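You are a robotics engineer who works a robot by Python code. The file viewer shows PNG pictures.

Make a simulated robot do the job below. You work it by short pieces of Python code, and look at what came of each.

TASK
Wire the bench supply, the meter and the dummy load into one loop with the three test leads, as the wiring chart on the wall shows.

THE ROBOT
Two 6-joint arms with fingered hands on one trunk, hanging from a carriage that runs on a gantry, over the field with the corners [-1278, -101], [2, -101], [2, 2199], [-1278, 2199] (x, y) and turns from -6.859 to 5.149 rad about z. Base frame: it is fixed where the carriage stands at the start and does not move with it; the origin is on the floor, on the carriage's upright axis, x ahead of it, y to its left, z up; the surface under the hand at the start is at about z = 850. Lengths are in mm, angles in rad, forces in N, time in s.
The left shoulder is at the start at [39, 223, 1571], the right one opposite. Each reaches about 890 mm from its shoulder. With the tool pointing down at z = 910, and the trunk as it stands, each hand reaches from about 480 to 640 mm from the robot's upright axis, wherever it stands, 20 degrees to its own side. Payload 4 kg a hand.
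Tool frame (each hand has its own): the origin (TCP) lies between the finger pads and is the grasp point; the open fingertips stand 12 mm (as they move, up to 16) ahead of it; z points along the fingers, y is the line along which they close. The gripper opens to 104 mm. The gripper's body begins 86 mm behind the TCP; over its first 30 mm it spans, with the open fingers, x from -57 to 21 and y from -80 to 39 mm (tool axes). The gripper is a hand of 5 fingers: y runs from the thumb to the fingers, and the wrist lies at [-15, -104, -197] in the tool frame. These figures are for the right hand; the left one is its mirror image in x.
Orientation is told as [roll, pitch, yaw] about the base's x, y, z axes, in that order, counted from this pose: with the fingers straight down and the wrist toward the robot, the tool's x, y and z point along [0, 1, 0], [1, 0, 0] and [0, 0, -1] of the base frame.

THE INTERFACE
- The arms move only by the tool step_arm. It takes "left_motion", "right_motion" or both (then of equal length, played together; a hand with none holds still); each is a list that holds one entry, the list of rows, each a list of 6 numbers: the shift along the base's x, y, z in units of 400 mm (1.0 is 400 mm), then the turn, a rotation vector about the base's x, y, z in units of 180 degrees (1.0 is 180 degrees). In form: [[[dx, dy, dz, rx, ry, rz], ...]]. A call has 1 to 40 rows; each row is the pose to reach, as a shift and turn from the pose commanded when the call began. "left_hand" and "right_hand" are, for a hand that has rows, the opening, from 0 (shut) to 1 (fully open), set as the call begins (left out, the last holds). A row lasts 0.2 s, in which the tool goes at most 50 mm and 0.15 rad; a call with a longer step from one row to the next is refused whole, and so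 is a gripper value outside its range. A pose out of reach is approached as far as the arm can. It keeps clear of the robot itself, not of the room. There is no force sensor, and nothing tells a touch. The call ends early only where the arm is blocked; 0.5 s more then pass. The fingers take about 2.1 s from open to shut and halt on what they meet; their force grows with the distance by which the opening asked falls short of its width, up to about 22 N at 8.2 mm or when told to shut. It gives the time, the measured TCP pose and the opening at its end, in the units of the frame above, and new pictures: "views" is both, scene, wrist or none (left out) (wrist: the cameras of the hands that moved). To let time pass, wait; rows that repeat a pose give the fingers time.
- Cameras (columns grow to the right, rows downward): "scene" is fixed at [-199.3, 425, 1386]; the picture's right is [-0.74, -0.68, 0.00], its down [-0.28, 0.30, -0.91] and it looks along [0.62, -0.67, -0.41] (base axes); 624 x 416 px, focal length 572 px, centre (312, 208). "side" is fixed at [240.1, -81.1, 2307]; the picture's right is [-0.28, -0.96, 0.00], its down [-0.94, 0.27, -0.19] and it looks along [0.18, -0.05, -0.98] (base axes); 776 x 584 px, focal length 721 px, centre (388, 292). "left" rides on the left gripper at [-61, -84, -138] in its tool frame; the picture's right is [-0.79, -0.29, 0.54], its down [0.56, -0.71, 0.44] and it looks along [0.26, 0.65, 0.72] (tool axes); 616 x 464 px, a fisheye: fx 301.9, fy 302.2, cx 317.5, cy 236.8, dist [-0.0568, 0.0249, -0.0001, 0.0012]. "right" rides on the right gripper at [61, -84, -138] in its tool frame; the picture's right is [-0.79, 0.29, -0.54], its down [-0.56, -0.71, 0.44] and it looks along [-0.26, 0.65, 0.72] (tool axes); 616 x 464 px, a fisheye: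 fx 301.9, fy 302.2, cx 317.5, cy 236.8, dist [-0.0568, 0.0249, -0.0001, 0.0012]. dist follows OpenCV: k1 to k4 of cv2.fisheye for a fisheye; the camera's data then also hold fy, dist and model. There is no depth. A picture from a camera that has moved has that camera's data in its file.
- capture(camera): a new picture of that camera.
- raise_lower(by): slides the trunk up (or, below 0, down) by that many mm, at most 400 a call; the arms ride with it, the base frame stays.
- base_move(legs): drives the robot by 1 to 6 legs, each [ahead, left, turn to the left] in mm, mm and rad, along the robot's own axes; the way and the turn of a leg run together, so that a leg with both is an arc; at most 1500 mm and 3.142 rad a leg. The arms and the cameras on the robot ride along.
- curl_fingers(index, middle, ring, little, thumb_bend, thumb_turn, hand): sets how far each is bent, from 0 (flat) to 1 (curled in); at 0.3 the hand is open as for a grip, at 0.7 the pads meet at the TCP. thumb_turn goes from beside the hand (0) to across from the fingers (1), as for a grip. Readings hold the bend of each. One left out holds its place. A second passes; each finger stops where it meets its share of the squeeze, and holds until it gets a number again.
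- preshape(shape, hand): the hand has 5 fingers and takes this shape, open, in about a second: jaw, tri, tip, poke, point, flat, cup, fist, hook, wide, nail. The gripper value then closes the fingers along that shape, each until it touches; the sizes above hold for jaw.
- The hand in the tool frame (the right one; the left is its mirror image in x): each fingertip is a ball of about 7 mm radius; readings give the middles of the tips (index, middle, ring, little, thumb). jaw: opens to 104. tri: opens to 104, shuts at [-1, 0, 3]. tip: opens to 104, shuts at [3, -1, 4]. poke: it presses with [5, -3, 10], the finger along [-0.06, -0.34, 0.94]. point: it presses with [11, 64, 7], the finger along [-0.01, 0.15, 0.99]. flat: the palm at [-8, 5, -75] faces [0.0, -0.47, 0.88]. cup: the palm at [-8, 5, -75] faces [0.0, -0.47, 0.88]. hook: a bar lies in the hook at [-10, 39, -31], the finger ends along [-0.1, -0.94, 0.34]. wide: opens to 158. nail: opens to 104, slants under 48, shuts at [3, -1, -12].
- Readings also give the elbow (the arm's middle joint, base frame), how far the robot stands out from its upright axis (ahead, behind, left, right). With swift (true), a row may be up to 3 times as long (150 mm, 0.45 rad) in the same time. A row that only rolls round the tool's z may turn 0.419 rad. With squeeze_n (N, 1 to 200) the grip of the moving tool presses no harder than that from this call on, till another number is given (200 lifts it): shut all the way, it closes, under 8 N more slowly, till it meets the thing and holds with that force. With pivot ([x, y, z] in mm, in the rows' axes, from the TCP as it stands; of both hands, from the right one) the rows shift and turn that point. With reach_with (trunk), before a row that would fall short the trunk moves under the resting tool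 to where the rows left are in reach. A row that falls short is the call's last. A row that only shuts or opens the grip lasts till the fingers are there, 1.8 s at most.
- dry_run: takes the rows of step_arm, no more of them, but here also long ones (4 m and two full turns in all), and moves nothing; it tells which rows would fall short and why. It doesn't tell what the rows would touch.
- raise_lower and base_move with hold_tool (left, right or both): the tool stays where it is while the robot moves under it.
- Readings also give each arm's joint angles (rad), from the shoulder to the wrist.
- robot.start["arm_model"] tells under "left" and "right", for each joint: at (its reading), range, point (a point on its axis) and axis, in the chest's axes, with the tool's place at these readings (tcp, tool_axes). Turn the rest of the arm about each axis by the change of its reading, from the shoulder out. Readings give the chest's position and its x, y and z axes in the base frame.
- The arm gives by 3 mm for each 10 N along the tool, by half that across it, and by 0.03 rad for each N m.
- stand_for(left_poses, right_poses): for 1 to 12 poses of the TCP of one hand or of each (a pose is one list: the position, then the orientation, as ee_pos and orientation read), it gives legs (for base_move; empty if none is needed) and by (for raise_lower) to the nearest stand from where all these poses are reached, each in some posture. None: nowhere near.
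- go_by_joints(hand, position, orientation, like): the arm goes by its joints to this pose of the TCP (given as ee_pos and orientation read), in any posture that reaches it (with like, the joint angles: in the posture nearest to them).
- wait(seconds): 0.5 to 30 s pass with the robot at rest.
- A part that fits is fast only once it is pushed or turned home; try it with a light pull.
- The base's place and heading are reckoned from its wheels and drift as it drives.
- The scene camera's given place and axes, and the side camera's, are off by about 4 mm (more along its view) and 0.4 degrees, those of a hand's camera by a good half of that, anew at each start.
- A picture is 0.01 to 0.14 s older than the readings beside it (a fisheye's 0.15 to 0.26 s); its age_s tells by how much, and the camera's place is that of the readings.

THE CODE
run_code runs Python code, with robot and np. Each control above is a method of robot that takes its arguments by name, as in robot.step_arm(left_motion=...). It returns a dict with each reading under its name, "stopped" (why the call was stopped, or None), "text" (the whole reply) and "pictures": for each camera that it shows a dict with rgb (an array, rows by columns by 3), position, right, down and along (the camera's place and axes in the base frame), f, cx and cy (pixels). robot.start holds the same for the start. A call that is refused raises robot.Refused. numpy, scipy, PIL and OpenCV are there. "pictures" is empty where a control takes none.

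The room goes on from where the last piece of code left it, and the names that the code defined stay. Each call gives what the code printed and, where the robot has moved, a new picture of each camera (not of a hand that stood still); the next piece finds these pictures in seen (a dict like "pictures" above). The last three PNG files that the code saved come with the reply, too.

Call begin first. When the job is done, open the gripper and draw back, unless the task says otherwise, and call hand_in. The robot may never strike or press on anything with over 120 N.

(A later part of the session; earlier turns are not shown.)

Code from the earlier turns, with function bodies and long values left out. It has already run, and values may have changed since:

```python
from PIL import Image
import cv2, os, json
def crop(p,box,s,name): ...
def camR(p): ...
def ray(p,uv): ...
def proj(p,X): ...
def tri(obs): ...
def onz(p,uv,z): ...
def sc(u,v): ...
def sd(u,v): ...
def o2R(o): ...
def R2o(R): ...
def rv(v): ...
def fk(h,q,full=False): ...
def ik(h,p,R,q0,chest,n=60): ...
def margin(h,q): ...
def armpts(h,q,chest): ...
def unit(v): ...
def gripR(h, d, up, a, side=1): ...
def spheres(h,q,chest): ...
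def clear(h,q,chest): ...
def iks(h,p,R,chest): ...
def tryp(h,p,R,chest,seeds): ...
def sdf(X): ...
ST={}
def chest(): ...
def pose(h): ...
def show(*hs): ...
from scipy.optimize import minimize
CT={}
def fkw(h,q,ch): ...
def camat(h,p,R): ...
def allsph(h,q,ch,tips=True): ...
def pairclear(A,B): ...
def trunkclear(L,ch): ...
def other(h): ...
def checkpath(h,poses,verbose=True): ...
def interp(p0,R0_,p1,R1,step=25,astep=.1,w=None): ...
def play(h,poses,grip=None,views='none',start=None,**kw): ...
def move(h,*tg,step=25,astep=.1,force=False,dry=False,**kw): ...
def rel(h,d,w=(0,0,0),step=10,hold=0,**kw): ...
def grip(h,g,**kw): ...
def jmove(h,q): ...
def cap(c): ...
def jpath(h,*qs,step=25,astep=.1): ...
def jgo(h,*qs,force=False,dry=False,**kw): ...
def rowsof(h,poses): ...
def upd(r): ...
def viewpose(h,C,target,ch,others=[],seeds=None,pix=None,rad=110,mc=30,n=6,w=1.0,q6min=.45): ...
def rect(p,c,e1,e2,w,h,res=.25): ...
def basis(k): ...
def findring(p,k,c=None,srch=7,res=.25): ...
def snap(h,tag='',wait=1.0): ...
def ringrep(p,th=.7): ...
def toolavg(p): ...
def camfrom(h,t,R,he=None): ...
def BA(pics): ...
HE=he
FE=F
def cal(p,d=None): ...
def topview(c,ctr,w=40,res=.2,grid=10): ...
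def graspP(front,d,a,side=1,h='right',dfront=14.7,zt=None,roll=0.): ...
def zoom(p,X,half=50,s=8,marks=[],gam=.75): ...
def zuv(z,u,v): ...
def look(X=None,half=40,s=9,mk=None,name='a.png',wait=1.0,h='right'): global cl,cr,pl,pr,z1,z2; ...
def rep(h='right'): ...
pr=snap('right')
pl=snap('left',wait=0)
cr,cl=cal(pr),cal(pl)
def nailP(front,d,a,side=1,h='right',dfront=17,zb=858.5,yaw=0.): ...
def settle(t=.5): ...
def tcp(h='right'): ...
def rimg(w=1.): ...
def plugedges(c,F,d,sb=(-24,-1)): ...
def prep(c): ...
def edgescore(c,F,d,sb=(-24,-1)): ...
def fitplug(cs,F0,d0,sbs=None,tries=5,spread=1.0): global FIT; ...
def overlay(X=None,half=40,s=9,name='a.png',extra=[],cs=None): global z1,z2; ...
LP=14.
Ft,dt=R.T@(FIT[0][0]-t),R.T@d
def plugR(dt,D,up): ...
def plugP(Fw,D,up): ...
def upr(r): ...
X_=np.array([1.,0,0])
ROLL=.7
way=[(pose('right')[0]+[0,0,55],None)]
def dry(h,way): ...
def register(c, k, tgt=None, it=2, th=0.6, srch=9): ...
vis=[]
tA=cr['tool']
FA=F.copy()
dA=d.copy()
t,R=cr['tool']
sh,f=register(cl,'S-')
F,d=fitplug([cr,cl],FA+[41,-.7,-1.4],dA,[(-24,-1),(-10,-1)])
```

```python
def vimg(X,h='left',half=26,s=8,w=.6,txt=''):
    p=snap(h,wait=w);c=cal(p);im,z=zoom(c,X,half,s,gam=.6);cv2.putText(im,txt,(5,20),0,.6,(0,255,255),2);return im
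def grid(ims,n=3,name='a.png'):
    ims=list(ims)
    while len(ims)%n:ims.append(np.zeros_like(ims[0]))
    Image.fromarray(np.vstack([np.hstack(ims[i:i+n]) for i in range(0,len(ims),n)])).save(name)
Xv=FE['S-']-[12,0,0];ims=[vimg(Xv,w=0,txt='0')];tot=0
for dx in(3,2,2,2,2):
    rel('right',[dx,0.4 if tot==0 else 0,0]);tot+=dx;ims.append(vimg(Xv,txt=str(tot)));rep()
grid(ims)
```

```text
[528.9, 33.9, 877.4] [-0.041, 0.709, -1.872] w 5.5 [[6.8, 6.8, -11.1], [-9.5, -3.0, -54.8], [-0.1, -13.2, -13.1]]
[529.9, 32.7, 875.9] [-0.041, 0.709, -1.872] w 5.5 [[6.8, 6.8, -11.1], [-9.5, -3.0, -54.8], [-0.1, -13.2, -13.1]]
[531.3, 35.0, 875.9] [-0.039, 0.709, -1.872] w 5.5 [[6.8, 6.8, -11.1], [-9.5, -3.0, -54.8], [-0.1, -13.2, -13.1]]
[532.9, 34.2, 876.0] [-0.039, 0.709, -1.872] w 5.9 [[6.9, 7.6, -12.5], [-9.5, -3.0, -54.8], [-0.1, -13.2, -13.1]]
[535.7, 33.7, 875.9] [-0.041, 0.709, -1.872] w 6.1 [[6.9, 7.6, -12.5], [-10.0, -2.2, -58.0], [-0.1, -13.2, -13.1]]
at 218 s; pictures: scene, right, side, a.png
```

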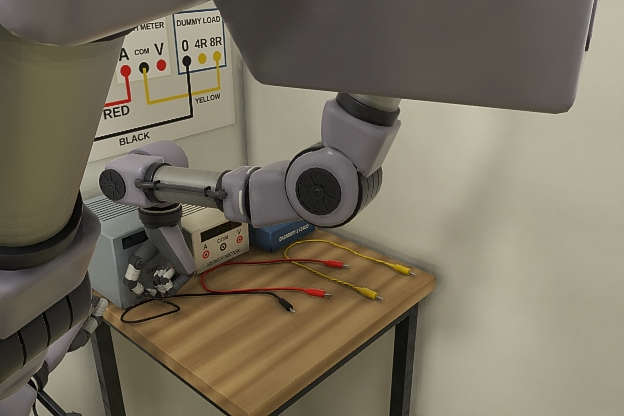

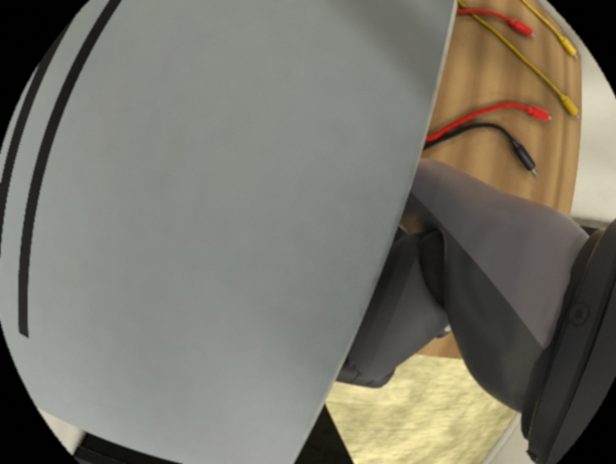

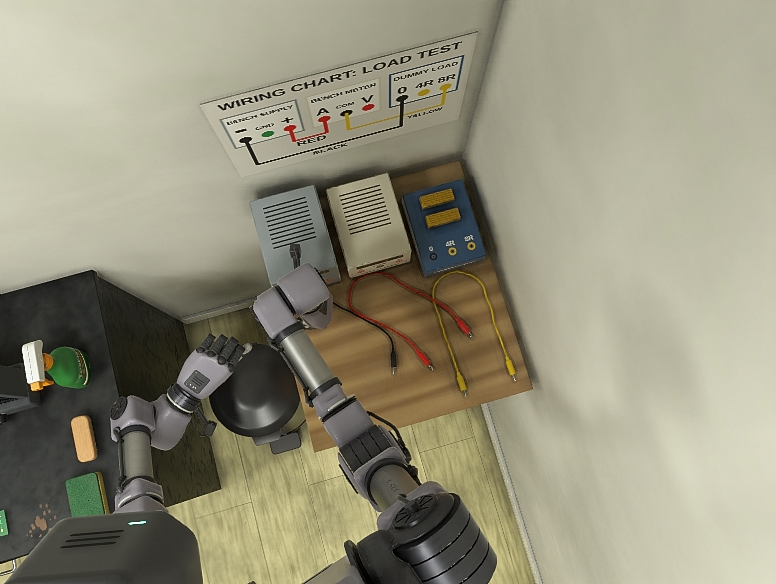

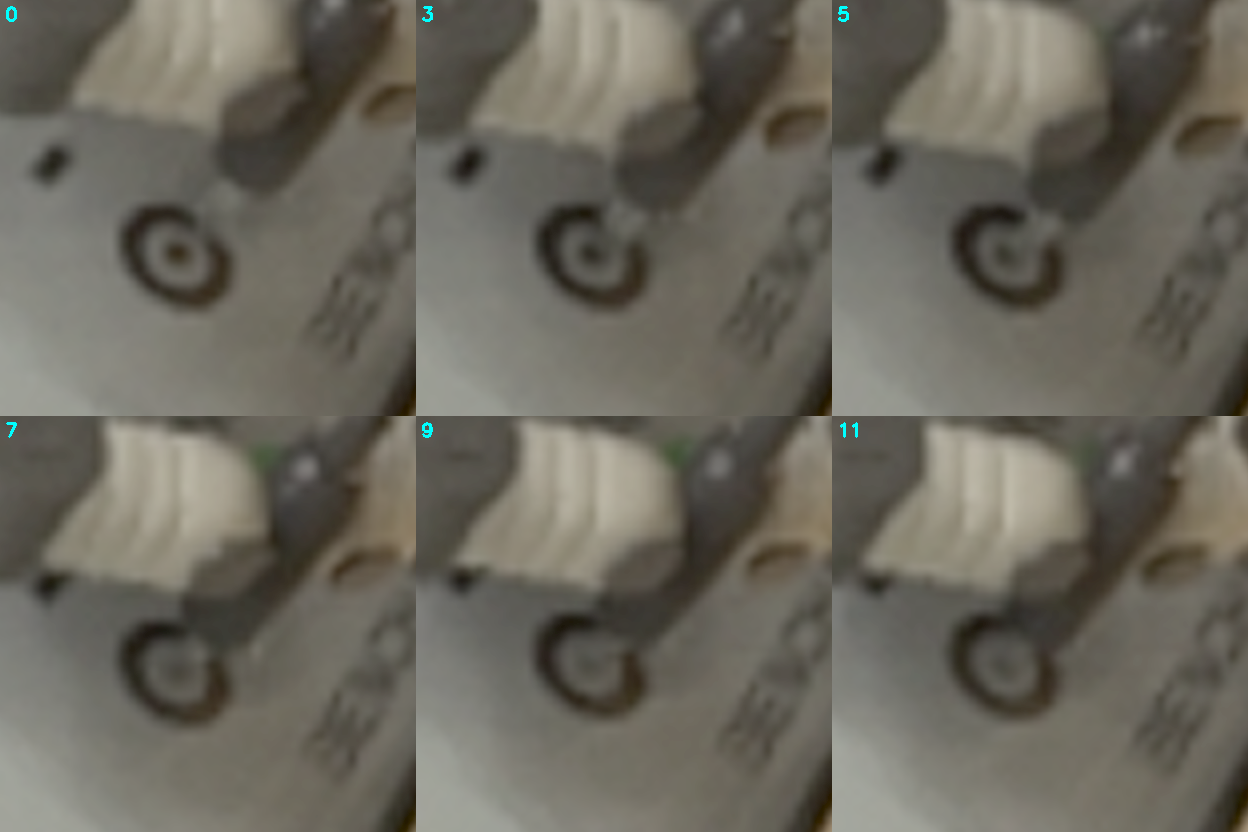

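```python
def edgeu(p,row=200):
    g=p['rgb'][row-2:row+3].astype(float).mean(0);d_=np.abs(np.diff(g,axis=0)).sum(1)
    return d_
def both(txt):
    i=vimg(Xv,half=39,s=6,txt=txt);p=snap('right',wait=0);rep();c=cal(p)
    b=p['rgb'][60:63].astype(float).mean(0);v=b[:,0]-b[:,2];u=np.argmax(v[300:]>20)+300
    print('   edge col',u,onz(c,(u,61),982))
    return i
ims=[both('11')]
grip('right',0.0,squeeze_n=15)
ims.append(both('11 sq'))
for dx in(2,2,2,2):
    rel('right',[dx,0,0]);tot+=dx;ims.append(both(str(tot)))
grid(ims)
```

```text
[535.7, 33.7, 875.9] [-0.041, 0.709, -1.872] w 6.1 [[6.9, 7.6, -12.5], [-10.0, -2.2, -58.0], [-0.1, -13.2, -13.1]]
   edge col 442 [561.06 -54.78 982.  ]
[536.1, 33.5, 875.9] [-0.04, 0.71, -1.873] w 5.3 [[6.6, 7.2, -12.6], [-9.7, -2.1, -58.5], [-0.5, -12.4, -14.0]]
   edge col 443 [561.06 -55.22 982.  ]
[535.7, 34.4, 877.2] [-0.041, 0.708, -1.875] w 5.2 [[6.6, 7.2, -12.6], [-9.7, -2.1, -58.5], [-0.5, -12.4, -14.0]]
   edge col 454 [558.76 -57.05 982.  ]
[538.4, 33.6, 876.7] [-0.042, 0.708, -1.877] w 5.2 [[6.6, 7.2, -12.6], [-9.7, -2.1, -58.5], [-0.5, -12.4, -14.0]]
   edge col 457 [560.72 -56.47 982.  ]
[537.2, 33.0, 875.8] [-0.042, 0.708, -1.877] w 5.1 [[6.6, 7.2, -12.6], [-9.7, -2.1, -58.5], [0.3, -13.3, -13.6]]
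   edge col 460 [559.15 -57.46 982.  ]
[539.8, 34.5, 874.2] [-0.044, 0.709, -1.876] w 5.0 [[6.7, 6.2, -12.3], [-9.7, -2.1, -58.5], [0.3, -13.3, -13.6]]
   edge col 466 [560.61 -56.62 982.  ]
at 224 s; pictures: scene, right, side, a.png
```

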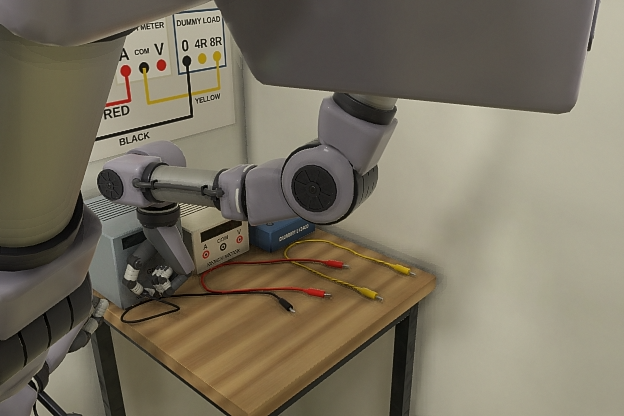

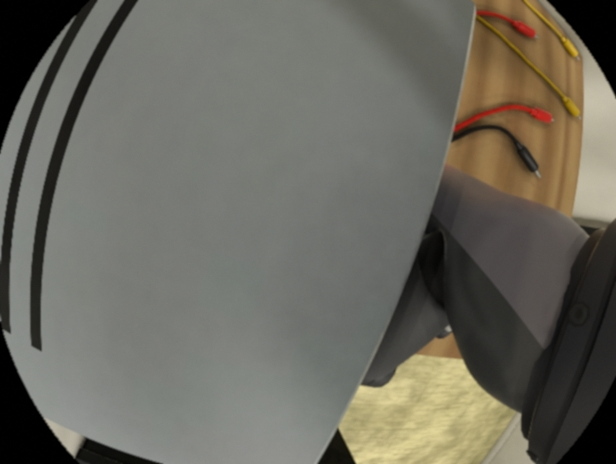

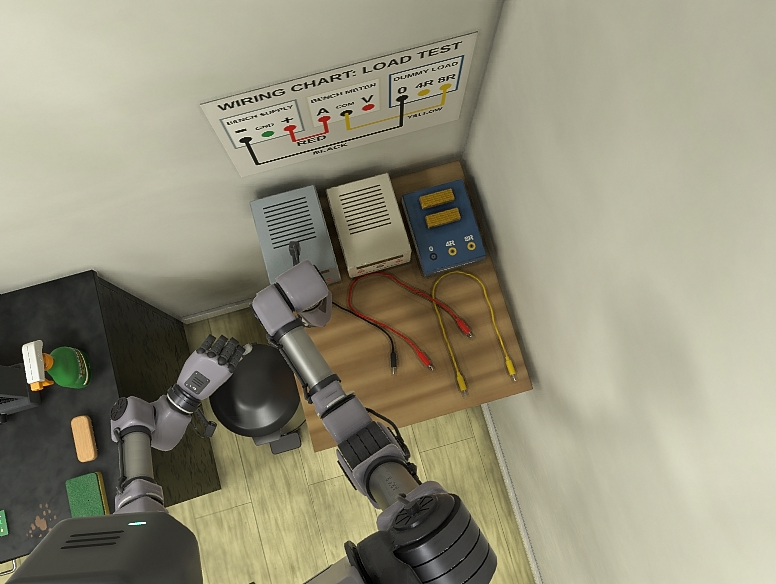

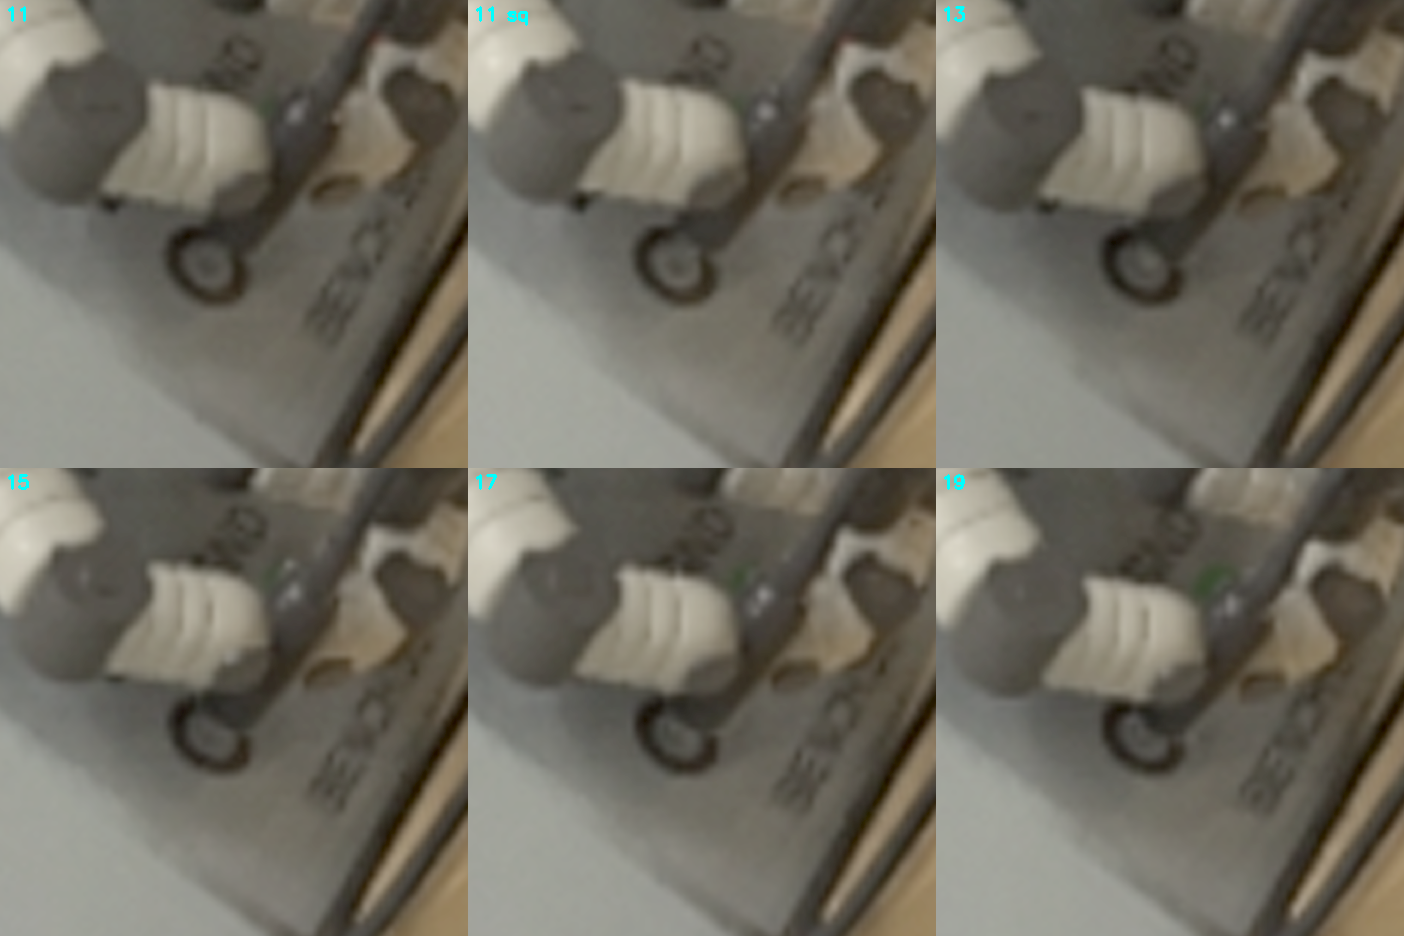

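```python
pl=snap('left',wait=0);cl=cal(pl);register(cl,'S-')
def upview(c,X,w=110,res=.2):
    v=unit(np.array(X)-c['position']);e1=unit(np.cross(v,[0,0,1]));e2=np.cross(v,e1)
    im=rect(c,X,e1,e2,w,w,res);return (255*(im/255.)**.65).astype(np.uint8)
Image.fromarray(upview(cl,FE['S-']+[-20,-20,60])).save('a.png')
print(ST['text'])
```

```text
taken
at 224 s; pictures: a.png
```

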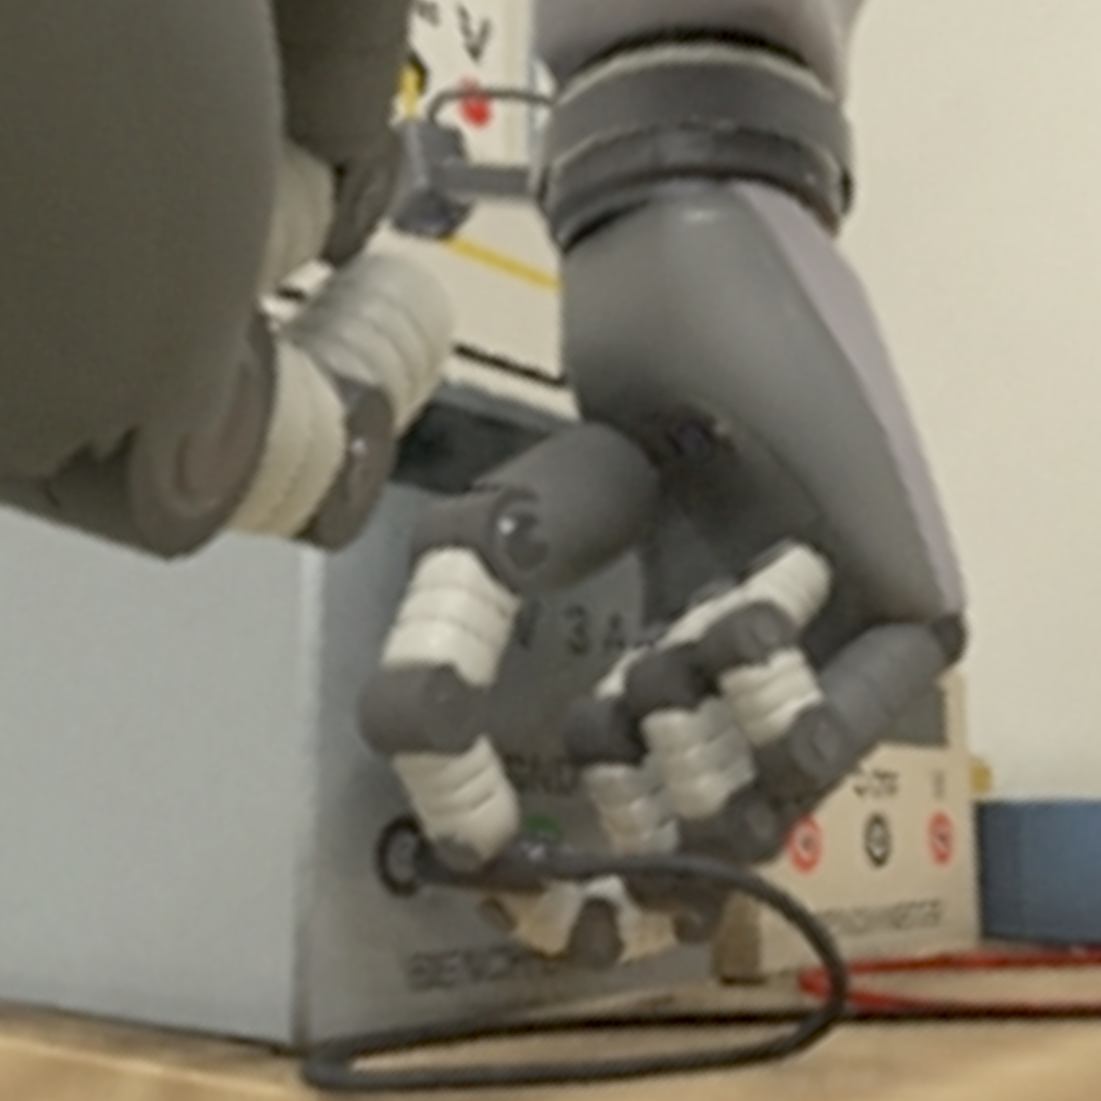

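```python
def uimg(X,h='left',w=32,res=.14,wait=.6,txt='',k=None):
    p=snap(h,wait=wait);c=cal(p)
    if k: c['position']=c['position']+SH
    im=upview(c,X,w,res);cv2.putText(im,txt,(5,20),0,.6,(0,255,255),2);return im
SH=cl['position']-cal(pl)['position']
ims=[uimg(Xv,wait=0,txt=str(tot),k=1)]
for dd in([0,.3,1.5],[2,0,.4],[2,0,.3],[2,0,0],[2,0,0]):
    rel('right',dd);tot+=dd[0];ims.append(uimg(Xv,txt=str(tot),k=1));rep()
grid(ims)
```

```text
[539.9, 34.5, 876.0] [-0.046, 0.71, -1.877] w 5.0 [[5.4, 7.5, -11.1], [-9.7, -2.1, -58.5], [0.3, -13.3, -13.6]]
[540.0, 35.4, 876.7] [-0.045, 0.708, -1.879] w 5.6 [[5.4, 7.5, -11.1], [-9.7, -2.1, -58.5], [0.3, -13.3, -13.6]]
[542.0, 35.0, 876.2] [-0.045, 0.708, -1.879] w 5.7 [[5.4, 7.5, -11.1], [-9.7, -2.1, -58.5], [1.3, -12.8, -14.1]]
[544.2, 35.7, 876.2] [-0.045, 0.708, -1.879] w 5.7 [[5.4, 7.5, -11.1], [-9.7, -2.1, -58.5], [0.5, -12.7, -13.2]]
[544.7, 35.6, 876.2] [-0.048, 0.707, -1.879] w 5.5 [[5.4, 7.5, -11.1], [-9.7, -2.1, -58.5], [0.6, -13.3, -13.7]]
at 230 s; pictures: scene, right, side, a.png
```

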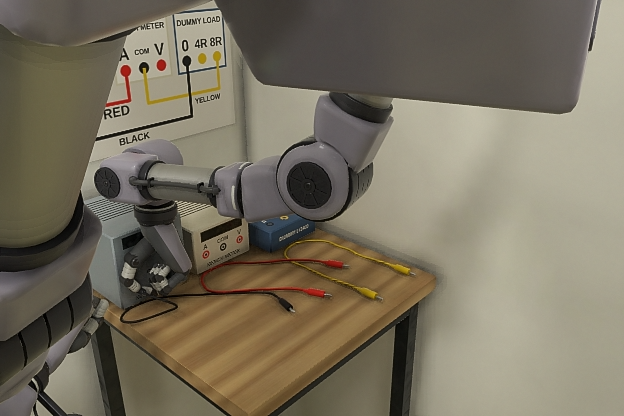

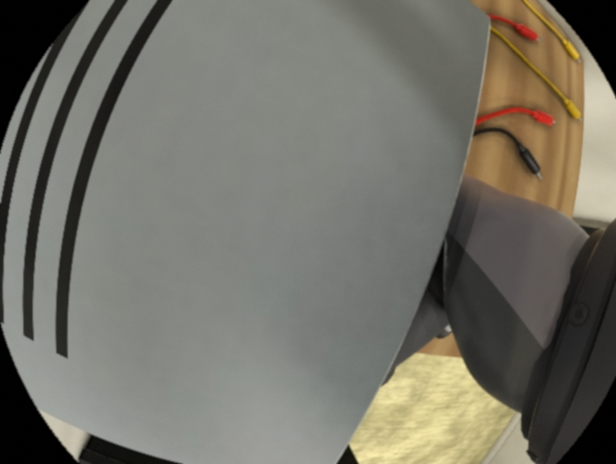

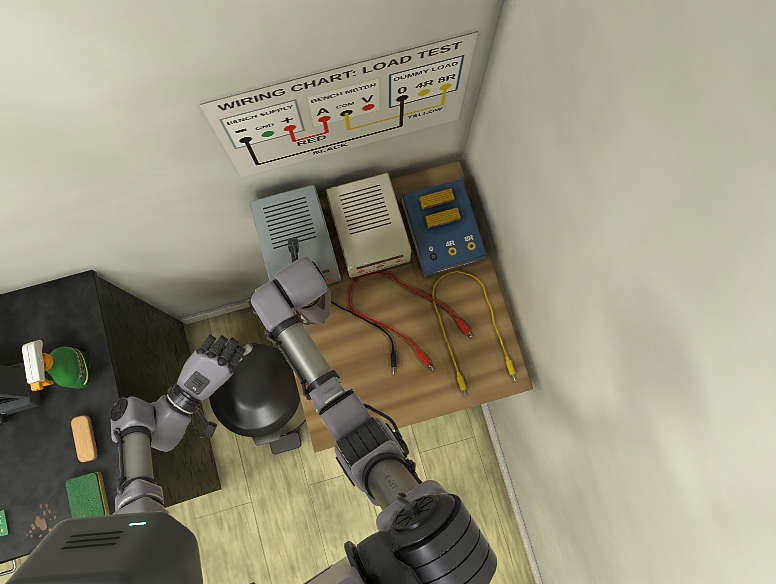

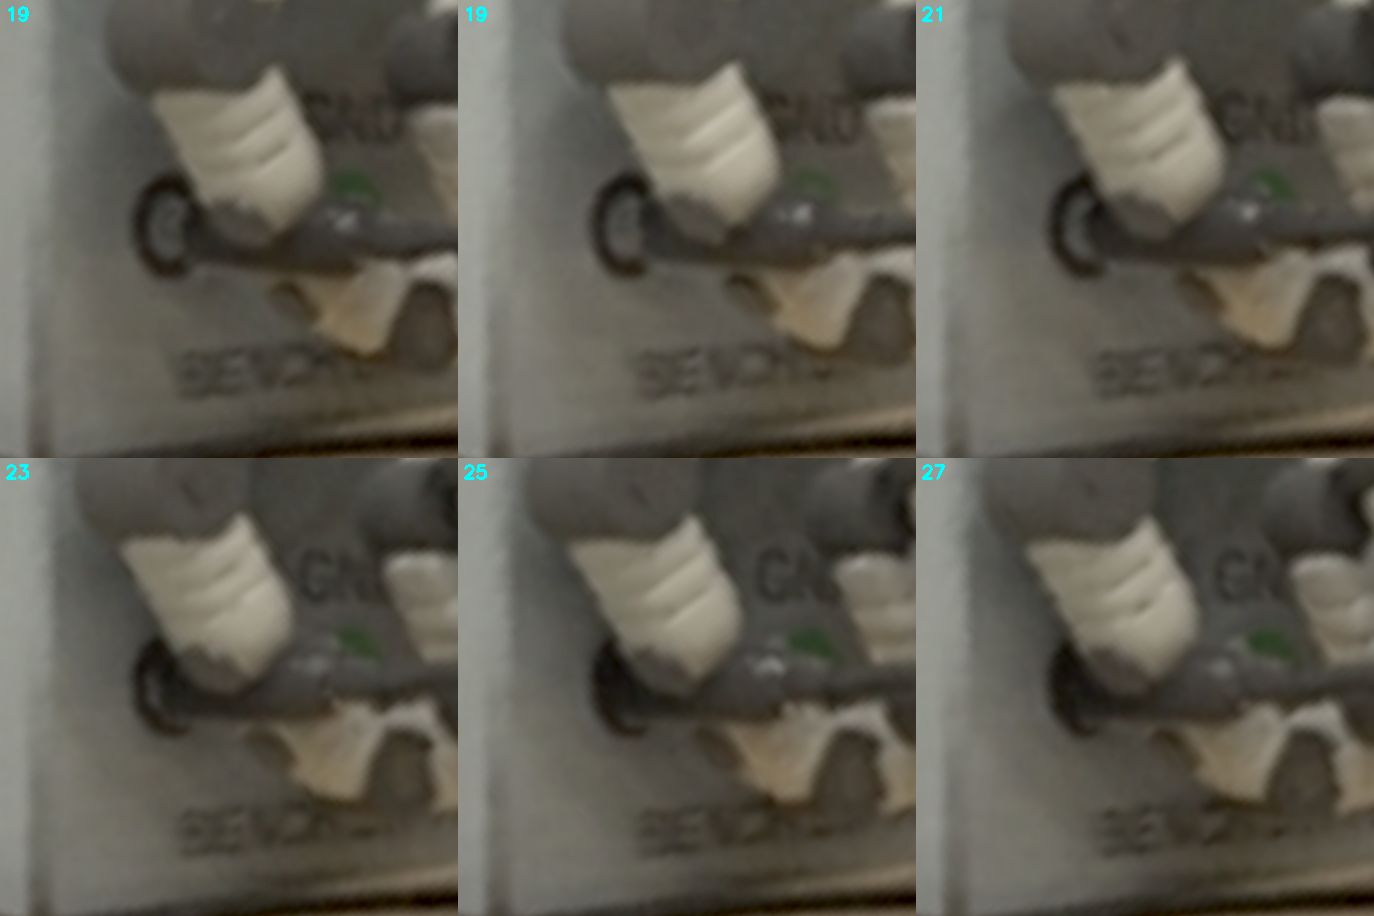

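```python
rel('right',[2,0,0]);ims=[uimg(Xv,txt='29',k=1)];rep()
rel('right',[-8,0,0],step=4);ims.append(uimg(Xv,txt='relaxed',k=1));rep()
grip('right',0.24);ims.append(uimg(Xv,txt='open',k=1));rep()
p,R=pose('right');u=upr(ROLL)
rel('right',u*30+[-4,0,0],step=6);ims.append(uimg(Xv,txt='away',k=1));rep()
rel('right',[-45,-10,30],step=15);ims.append(uimg(Xv,txt='away',k=1));rep()
grid(ims)
look(X=FE['S-']-[12,0,0],name='b.png',wait=0)
```

```text
[545.7, 34.6, 874.3] [-0.05, 0.707, -1.879] w 5.5 [[6.4, 7.3, -12.0], [-9.7, -2.1, -58.5], [0.6, -13.3, -13.7]]
[543.8, 35.1, 876.3] [-0.046, 0.713, -1.876] w 5.7 [[6.4, 7.3, -12.0], [-9.7, -2.1, -58.5], [1.3, -13.7, -14.5]]
[547.1, 32.5, 878.5] [-0.04, 0.71, -1.874] w 28.0 [[8.1, 19.0, -11.6], [-9.9, -4.5, -47.2], [-0.1, -22.5, -12.8]]
[542.1, 14.5, 901.5] [-0.043, 0.709, -1.875] w 27.6 [[8.1, 19.0, -11.6], [-9.9, -4.5, -47.2], [1.0, -19.2, -12.4]]
[497.6, 6.0, 934.0] [-0.045, 0.711, -1.875] w 27.6 [[8.1, 19.0, -11.6], [-9.9, -4.5, -47.2], [1.0, -19.2, -12.4]]
tcp [498.13   6.71 933.07] [-0.04  0.71 -1.88] w 27.6 tips [[8.1, 19.0, -11.6], [-9.9, -4.5, -47.2], [1.0, -19.2, -12.4]]
at 239 s; pictures: scene, right, side, a.png, b.png
```

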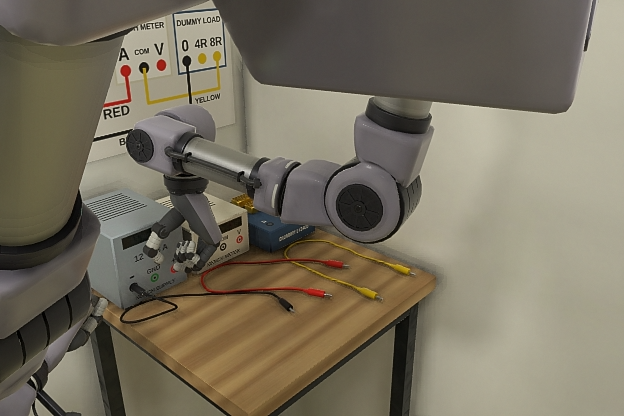

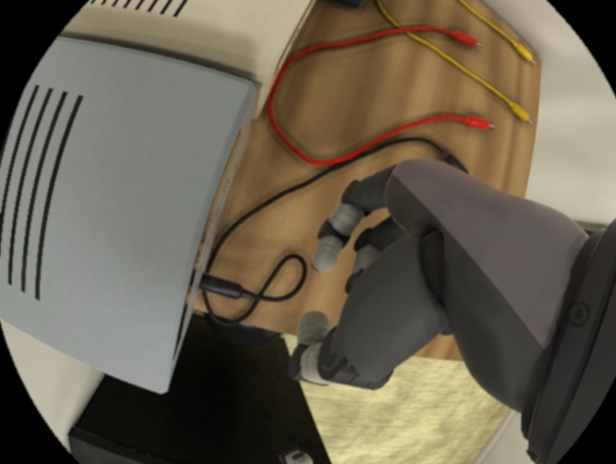

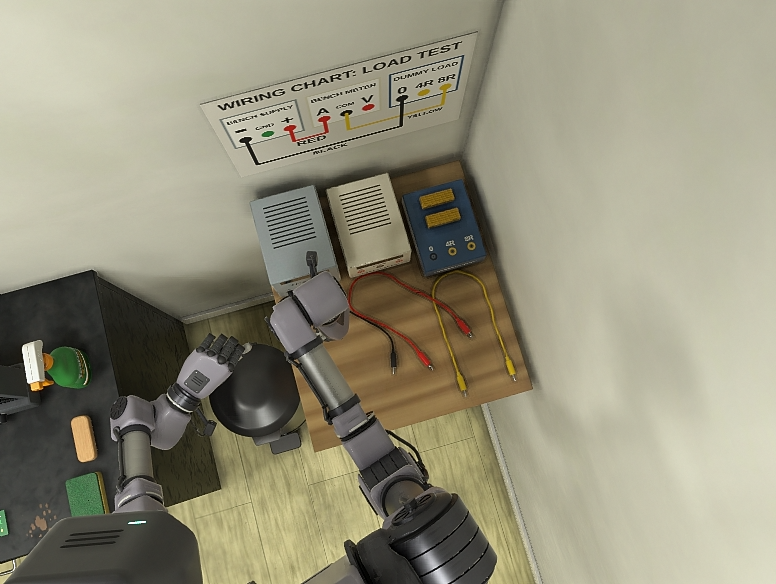

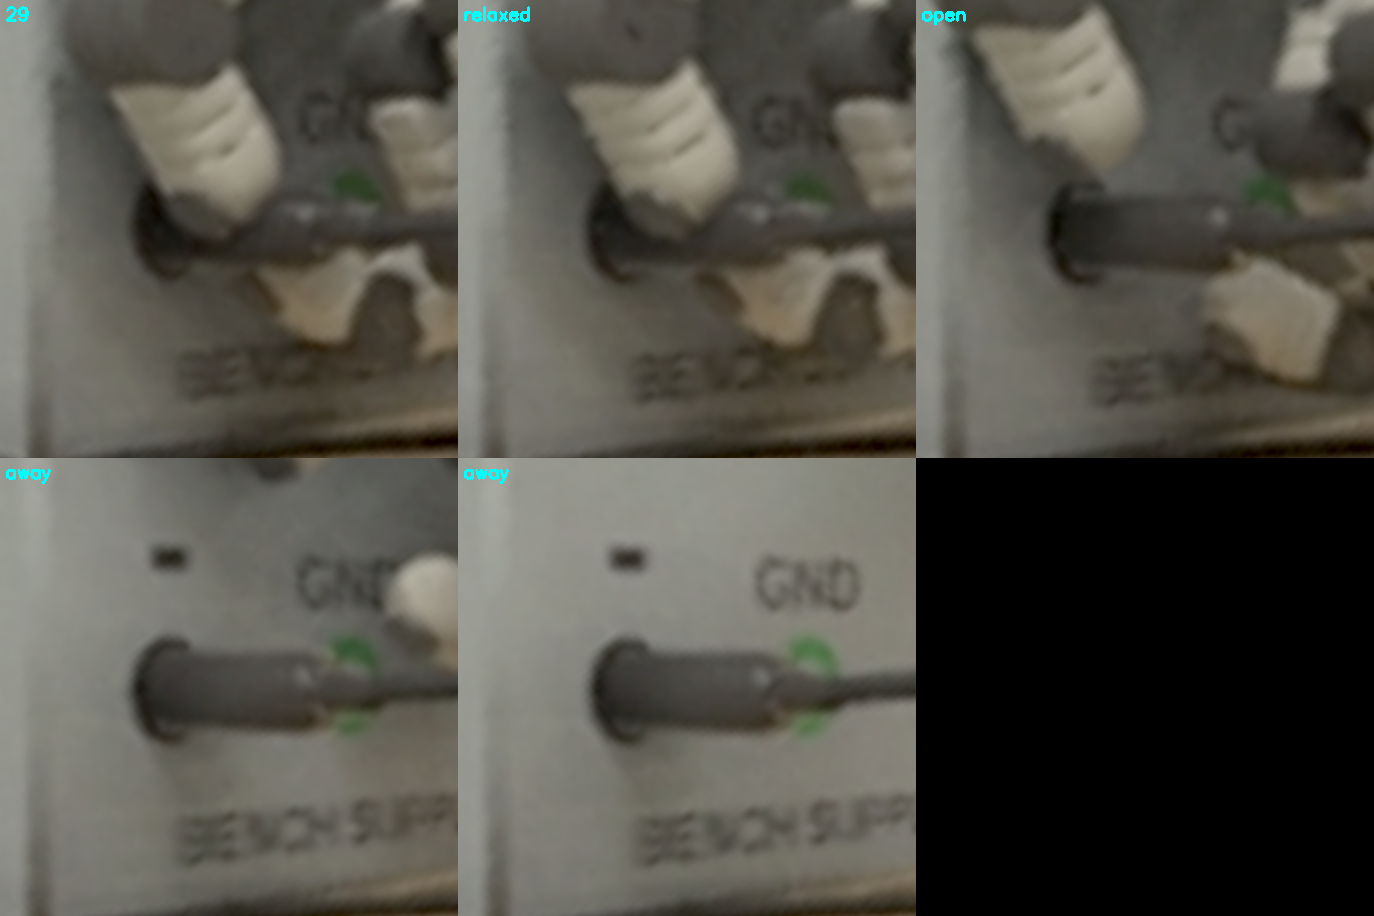

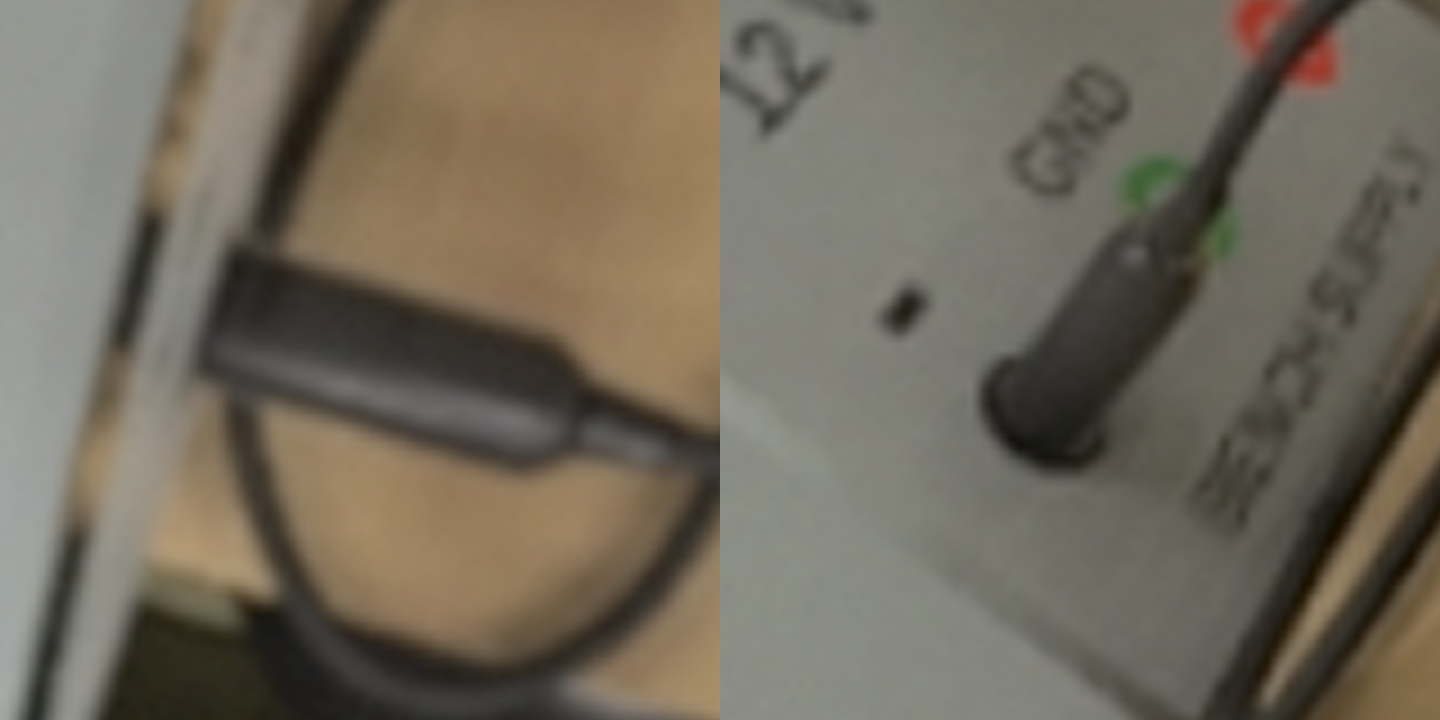

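```python
def fitflat(c,F0,d0,sb=(-24,-1),z=856.,spread=3.,tries=14):
    an0=np.arctan2(d0[1],d0[0])
    def un(x):an=an0+x[2]/14;return np.array([F0[0]+x[0],F0[1]+x[1],z]),np.array([np.cos(an),np.sin(an),0])
    f=lambda x:-edgescore(c,*un(x),sb)+3e-4*x@x
    rs=np.random.RandomState(1);best=None
    for i in range(tries):
        x0=rs.randn(3)*[spread,spread,1]*(i>0)
        r=minimize(f,x0,method='Nelder-Mead',options=dict(initial_simplex=x0+np.vstack([np.zeros(3),np.eye(3)*1.]),xatol=.03,fatol=1e-4))
        if best is None or r.fun<best.fun:best=r
    global FIT;FIT=[un(best.x)];print('  flat fit %.2f'%best.fun,*FIT[0]);return FIT[0]
def solve(h,p,R,seed=None):
    q,e=ik(h,p,R,ST[h+'_joint angles'] if seed is None else seed,chest());assert e<2e-3,(e,q);return q
Fp,dp=np.array([349.,-199,856]),unit([-.93,-.37,0])
A=np.radians(11)
pg,Rg=nailP(Fp,dp,A)
qg=solve('right',pg+[0,0,30],Rg,[0,.4,0,1.5,1,-1.5,-1.5]);print(qg,clear('right',qg,chest()))
rel('right',[-20,-30,30],step=20)
poses=jpath('right',qg);print([np.round(p).tolist() for p,R in poses[::4]])
jgo('right',qg)
pr=snap('right');cr=cal(pr)
Fp,dp=fitflat(cr,Fp,dp,sb=(-12,-1));overlay(cs=[cr])
```

```text
[-0.12  0.57  0.    1.51  1.19 -1.66 -1.65] 56.189314875239006
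[[473.0, -24.0, 960.0], [452.0, -26.0, 946.0], [426.0, -37.0, 934.0], [400.0, -58.0, 924.0], [379.0, -85.0, 914.0], [366.0, -115.0, 905.0], [359.0, -143.0, 894.0], [359.0, -168.0, 884.0], [363.0, -186.0, 877.0]]
  path right: n 35 err 0.0000 margin 0.16 clear 56 arms 136 dq 0.11 [-0.12  0.57  0.    1.51  1.19 -1.66 -1.65]
  flat fit -1.15 [ 350.52 -199.43  856.  ] [-0.94 -0.35  0.  ]
at 249 s; pictures: scene, right, side, a.png
```

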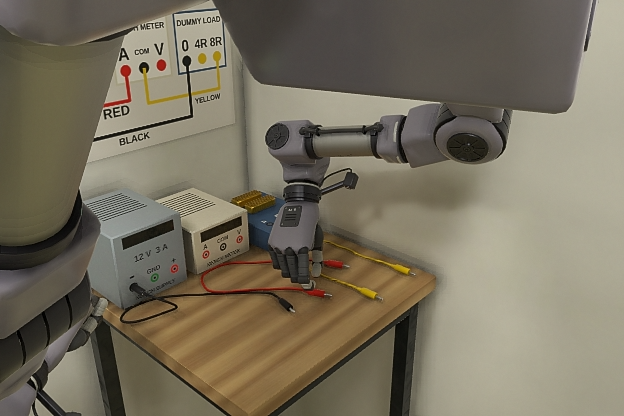

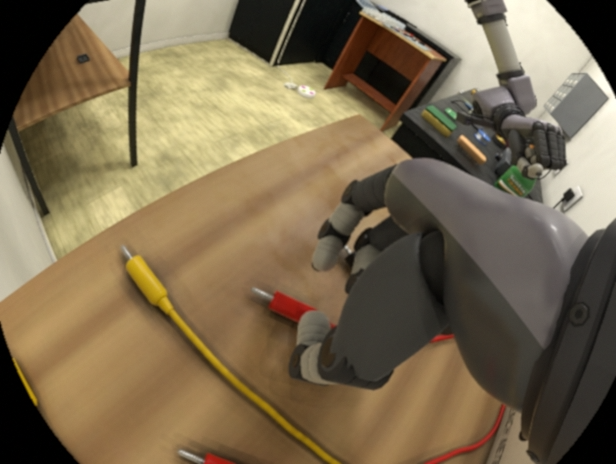

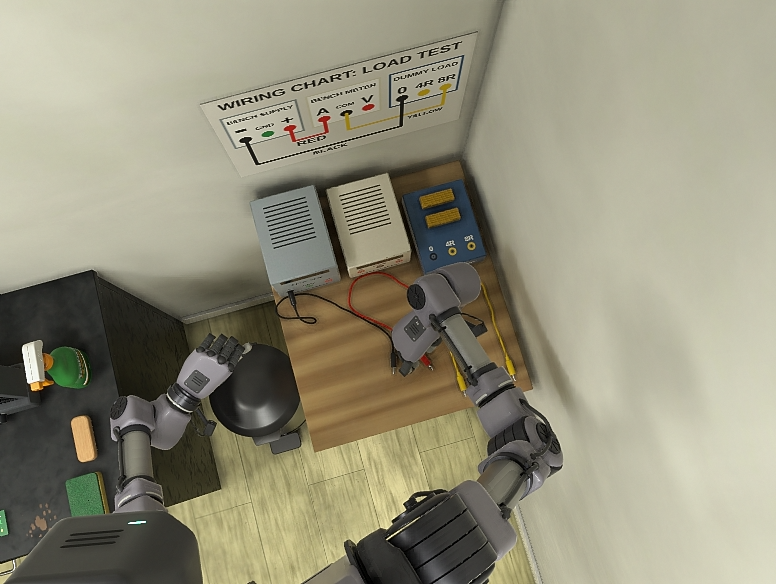

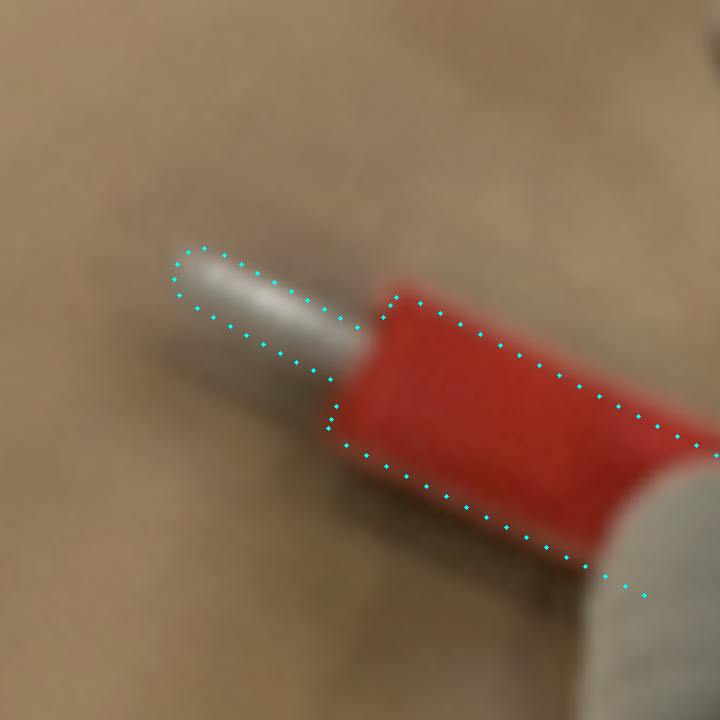

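```python
def pick(Fp,dp,A,side=1,c=None,dfront=17,yaw=0.,lift=12,h='right',zb=856.8):
    c=c or cr;t,R=c['tool'];pg,Rg=nailP(Fp,dp,A,side,h,dfront,zb,yaw)
    poses=interp(t,R,pg+[0,0,10],Rg,8,.05)+interp(pg+[0,0,10],Rg,pg+[0,0,4],Rg,3)
    play(h,poses,start=(t,R));settle();rep(h)
    z=(tcp(h)[0][2]+pg[2]+4)/2
    rel(h,[0,0,pg[2]-z],step=2);settle();rep(h)
    grip(h,0.0,squeeze_n=5);settle(.8);rep(h)
    if lift:rel(h,[0,0,lift],step=4)
pick(Fp,dp,A)
look()
```

```text
[368.6, -192.7, 849.6] [0.191, 0.002, 1.93] w 27.6 [[8.1, 19.0, -11.6], [-9.9, -4.5, -47.2], [1.0, -19.2, -12.4]]
[366.7, -194.1, 843.2] [0.191, 0.004, 1.93] w 27.6 [[8.1, 19.0, -11.6], [-9.9, -4.5, -47.2], [1.0, -19.2, -12.4]]
[366.8, -193.9, 843.1] [0.191, 0.002, 1.93] w 7.7 [[7.4, 8.5, -12.0], [-10.1, -3.4, -57.1], [0.7, -12.6, -13.8]]
tcp [ 367.9  -191.57  855.97] [0.19 0.   1.93] w 7.7 tips [[7.4, 8.5, -12.0], [-10.1, -3.4, -57.1], [0.7, -12.6, -13.8]]
at 257 s; pictures: scene, right, side, a.png
```

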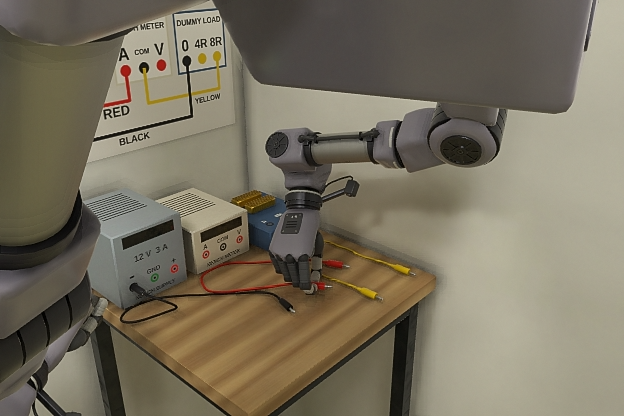

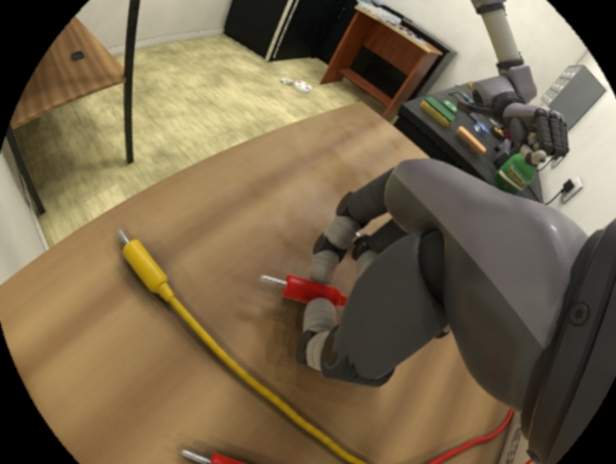

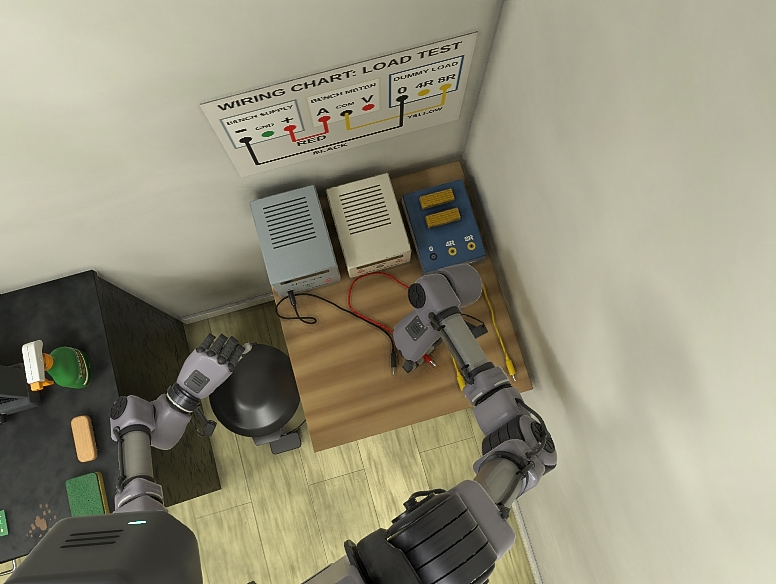

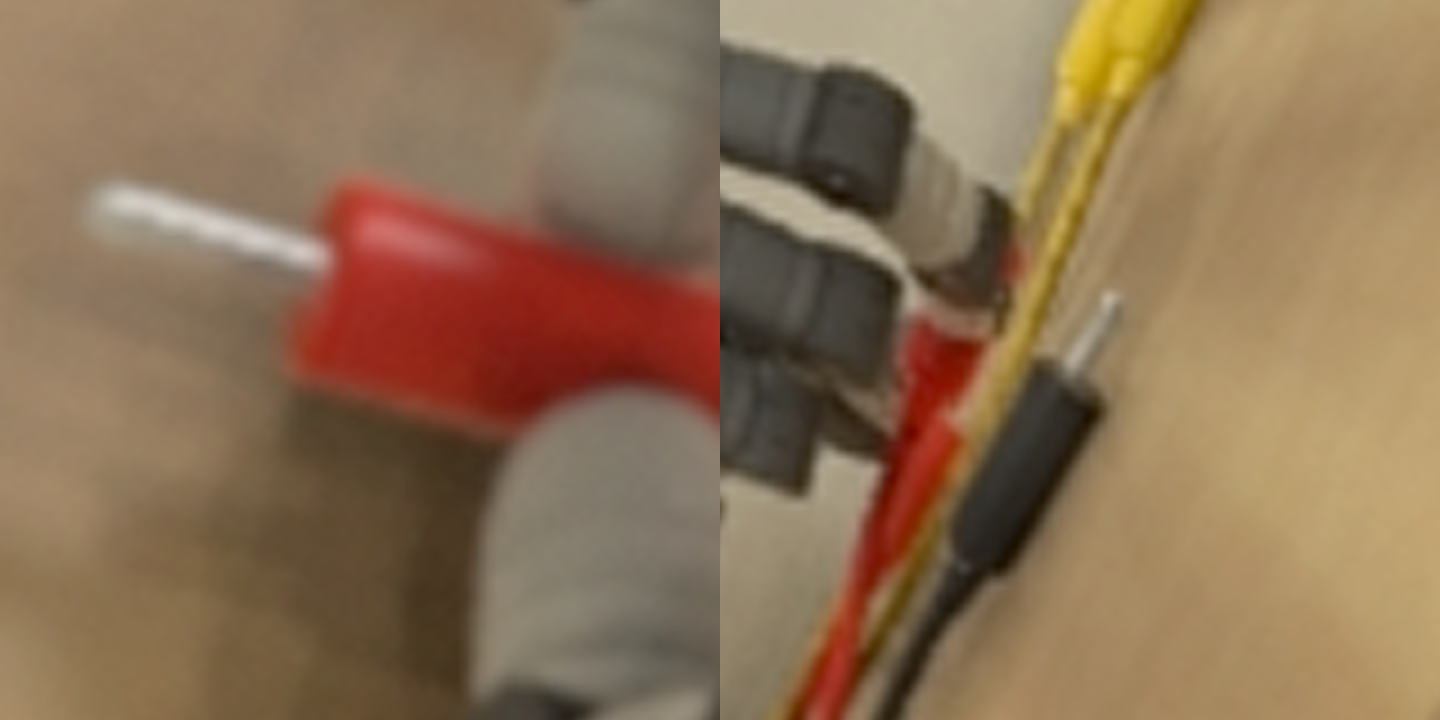

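```python
Ft,dt=np.array([19.5,-6,-8.2]),unit([.96,-.2,.17])
def carry(k,pts,back=70,roll=.7,z=925,h='right'):
    way=[(pose(h)[0]*[1,1,0]+[0,0,z-12],None)]
    for ang,xy,r in pts:
        D=np.array([np.cos(np.radians(ang)),np.sin(np.radians(ang)),0]);way.append(plugP([xy[0],xy[1],z],D,rv(D*r)@[0,0,1]))
    way.append(plugP(FE[k]-[back,0,0],X_,upr(roll)));return way
def measure(k,F0=None,d0=None,sbl=(-10,-1),name='a.png',regr=True):
    global F,d,Ft,dt
    look();t,R=cr['tool']
    for nm,c in(('r',cr),('l',cl)):
        if nm=='r' and not regr:continue
        sh,f=register(c,k);print(' reg',nm,sh,f and round(f['score'],2))
    F,d=fitplug([cr,cl],cr['position']+R@(Ft-CT['right'][0]-HE['right'][:3]),R@dt,[(-24,-1),sbl],spread=1.2)
    Fr=FIT[0][0];Ft=R.T@(Fr-cr['position'])+CT['right'][0]+HE['right'][:3];dt=R.T@d
    print(' Ft',Ft,'dt',dt,'d',d*100,'F-sock',F-FE[k],'tip',F+d*LP-FE[k])
    overlay(X=(F+FE[k])/2,half=80,s=4,name='b.png',extra=[FE[k]-[j,0,0] for j in(0,10,20,30,40)] if k[0]!='L' else [FE[k]+[0,0,j] for j in(0,10,20,30)])
    overlay(name=name,half=36,s=10)
way=carry('S+',[(160,(370,-160),.05),(120,(400,-120),.15),(80,(430,-90),.3),(40,(460,-70),.5),(0,(480,-55),.7)])
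if dry('right',way):
    move('right',*way,step=20);measure('S+')
```

```text
path right: n 47 err 0.0000 margin 0.27 clear -7 arms 149 dq 0.11 [-0.02  0.07  0.    1.59  0.13 -1.54  2.14]
right hand would fall short: row 6, 7 (row 6: joint 6 at its end (1 is at the shoulder); short by 7.0 mm and 1.1 rad; another posture of the arm reaches the last pose; with reach_with the robot looks for a place from which the rows are in reach)
at 257 s; pictures: scene, side
```

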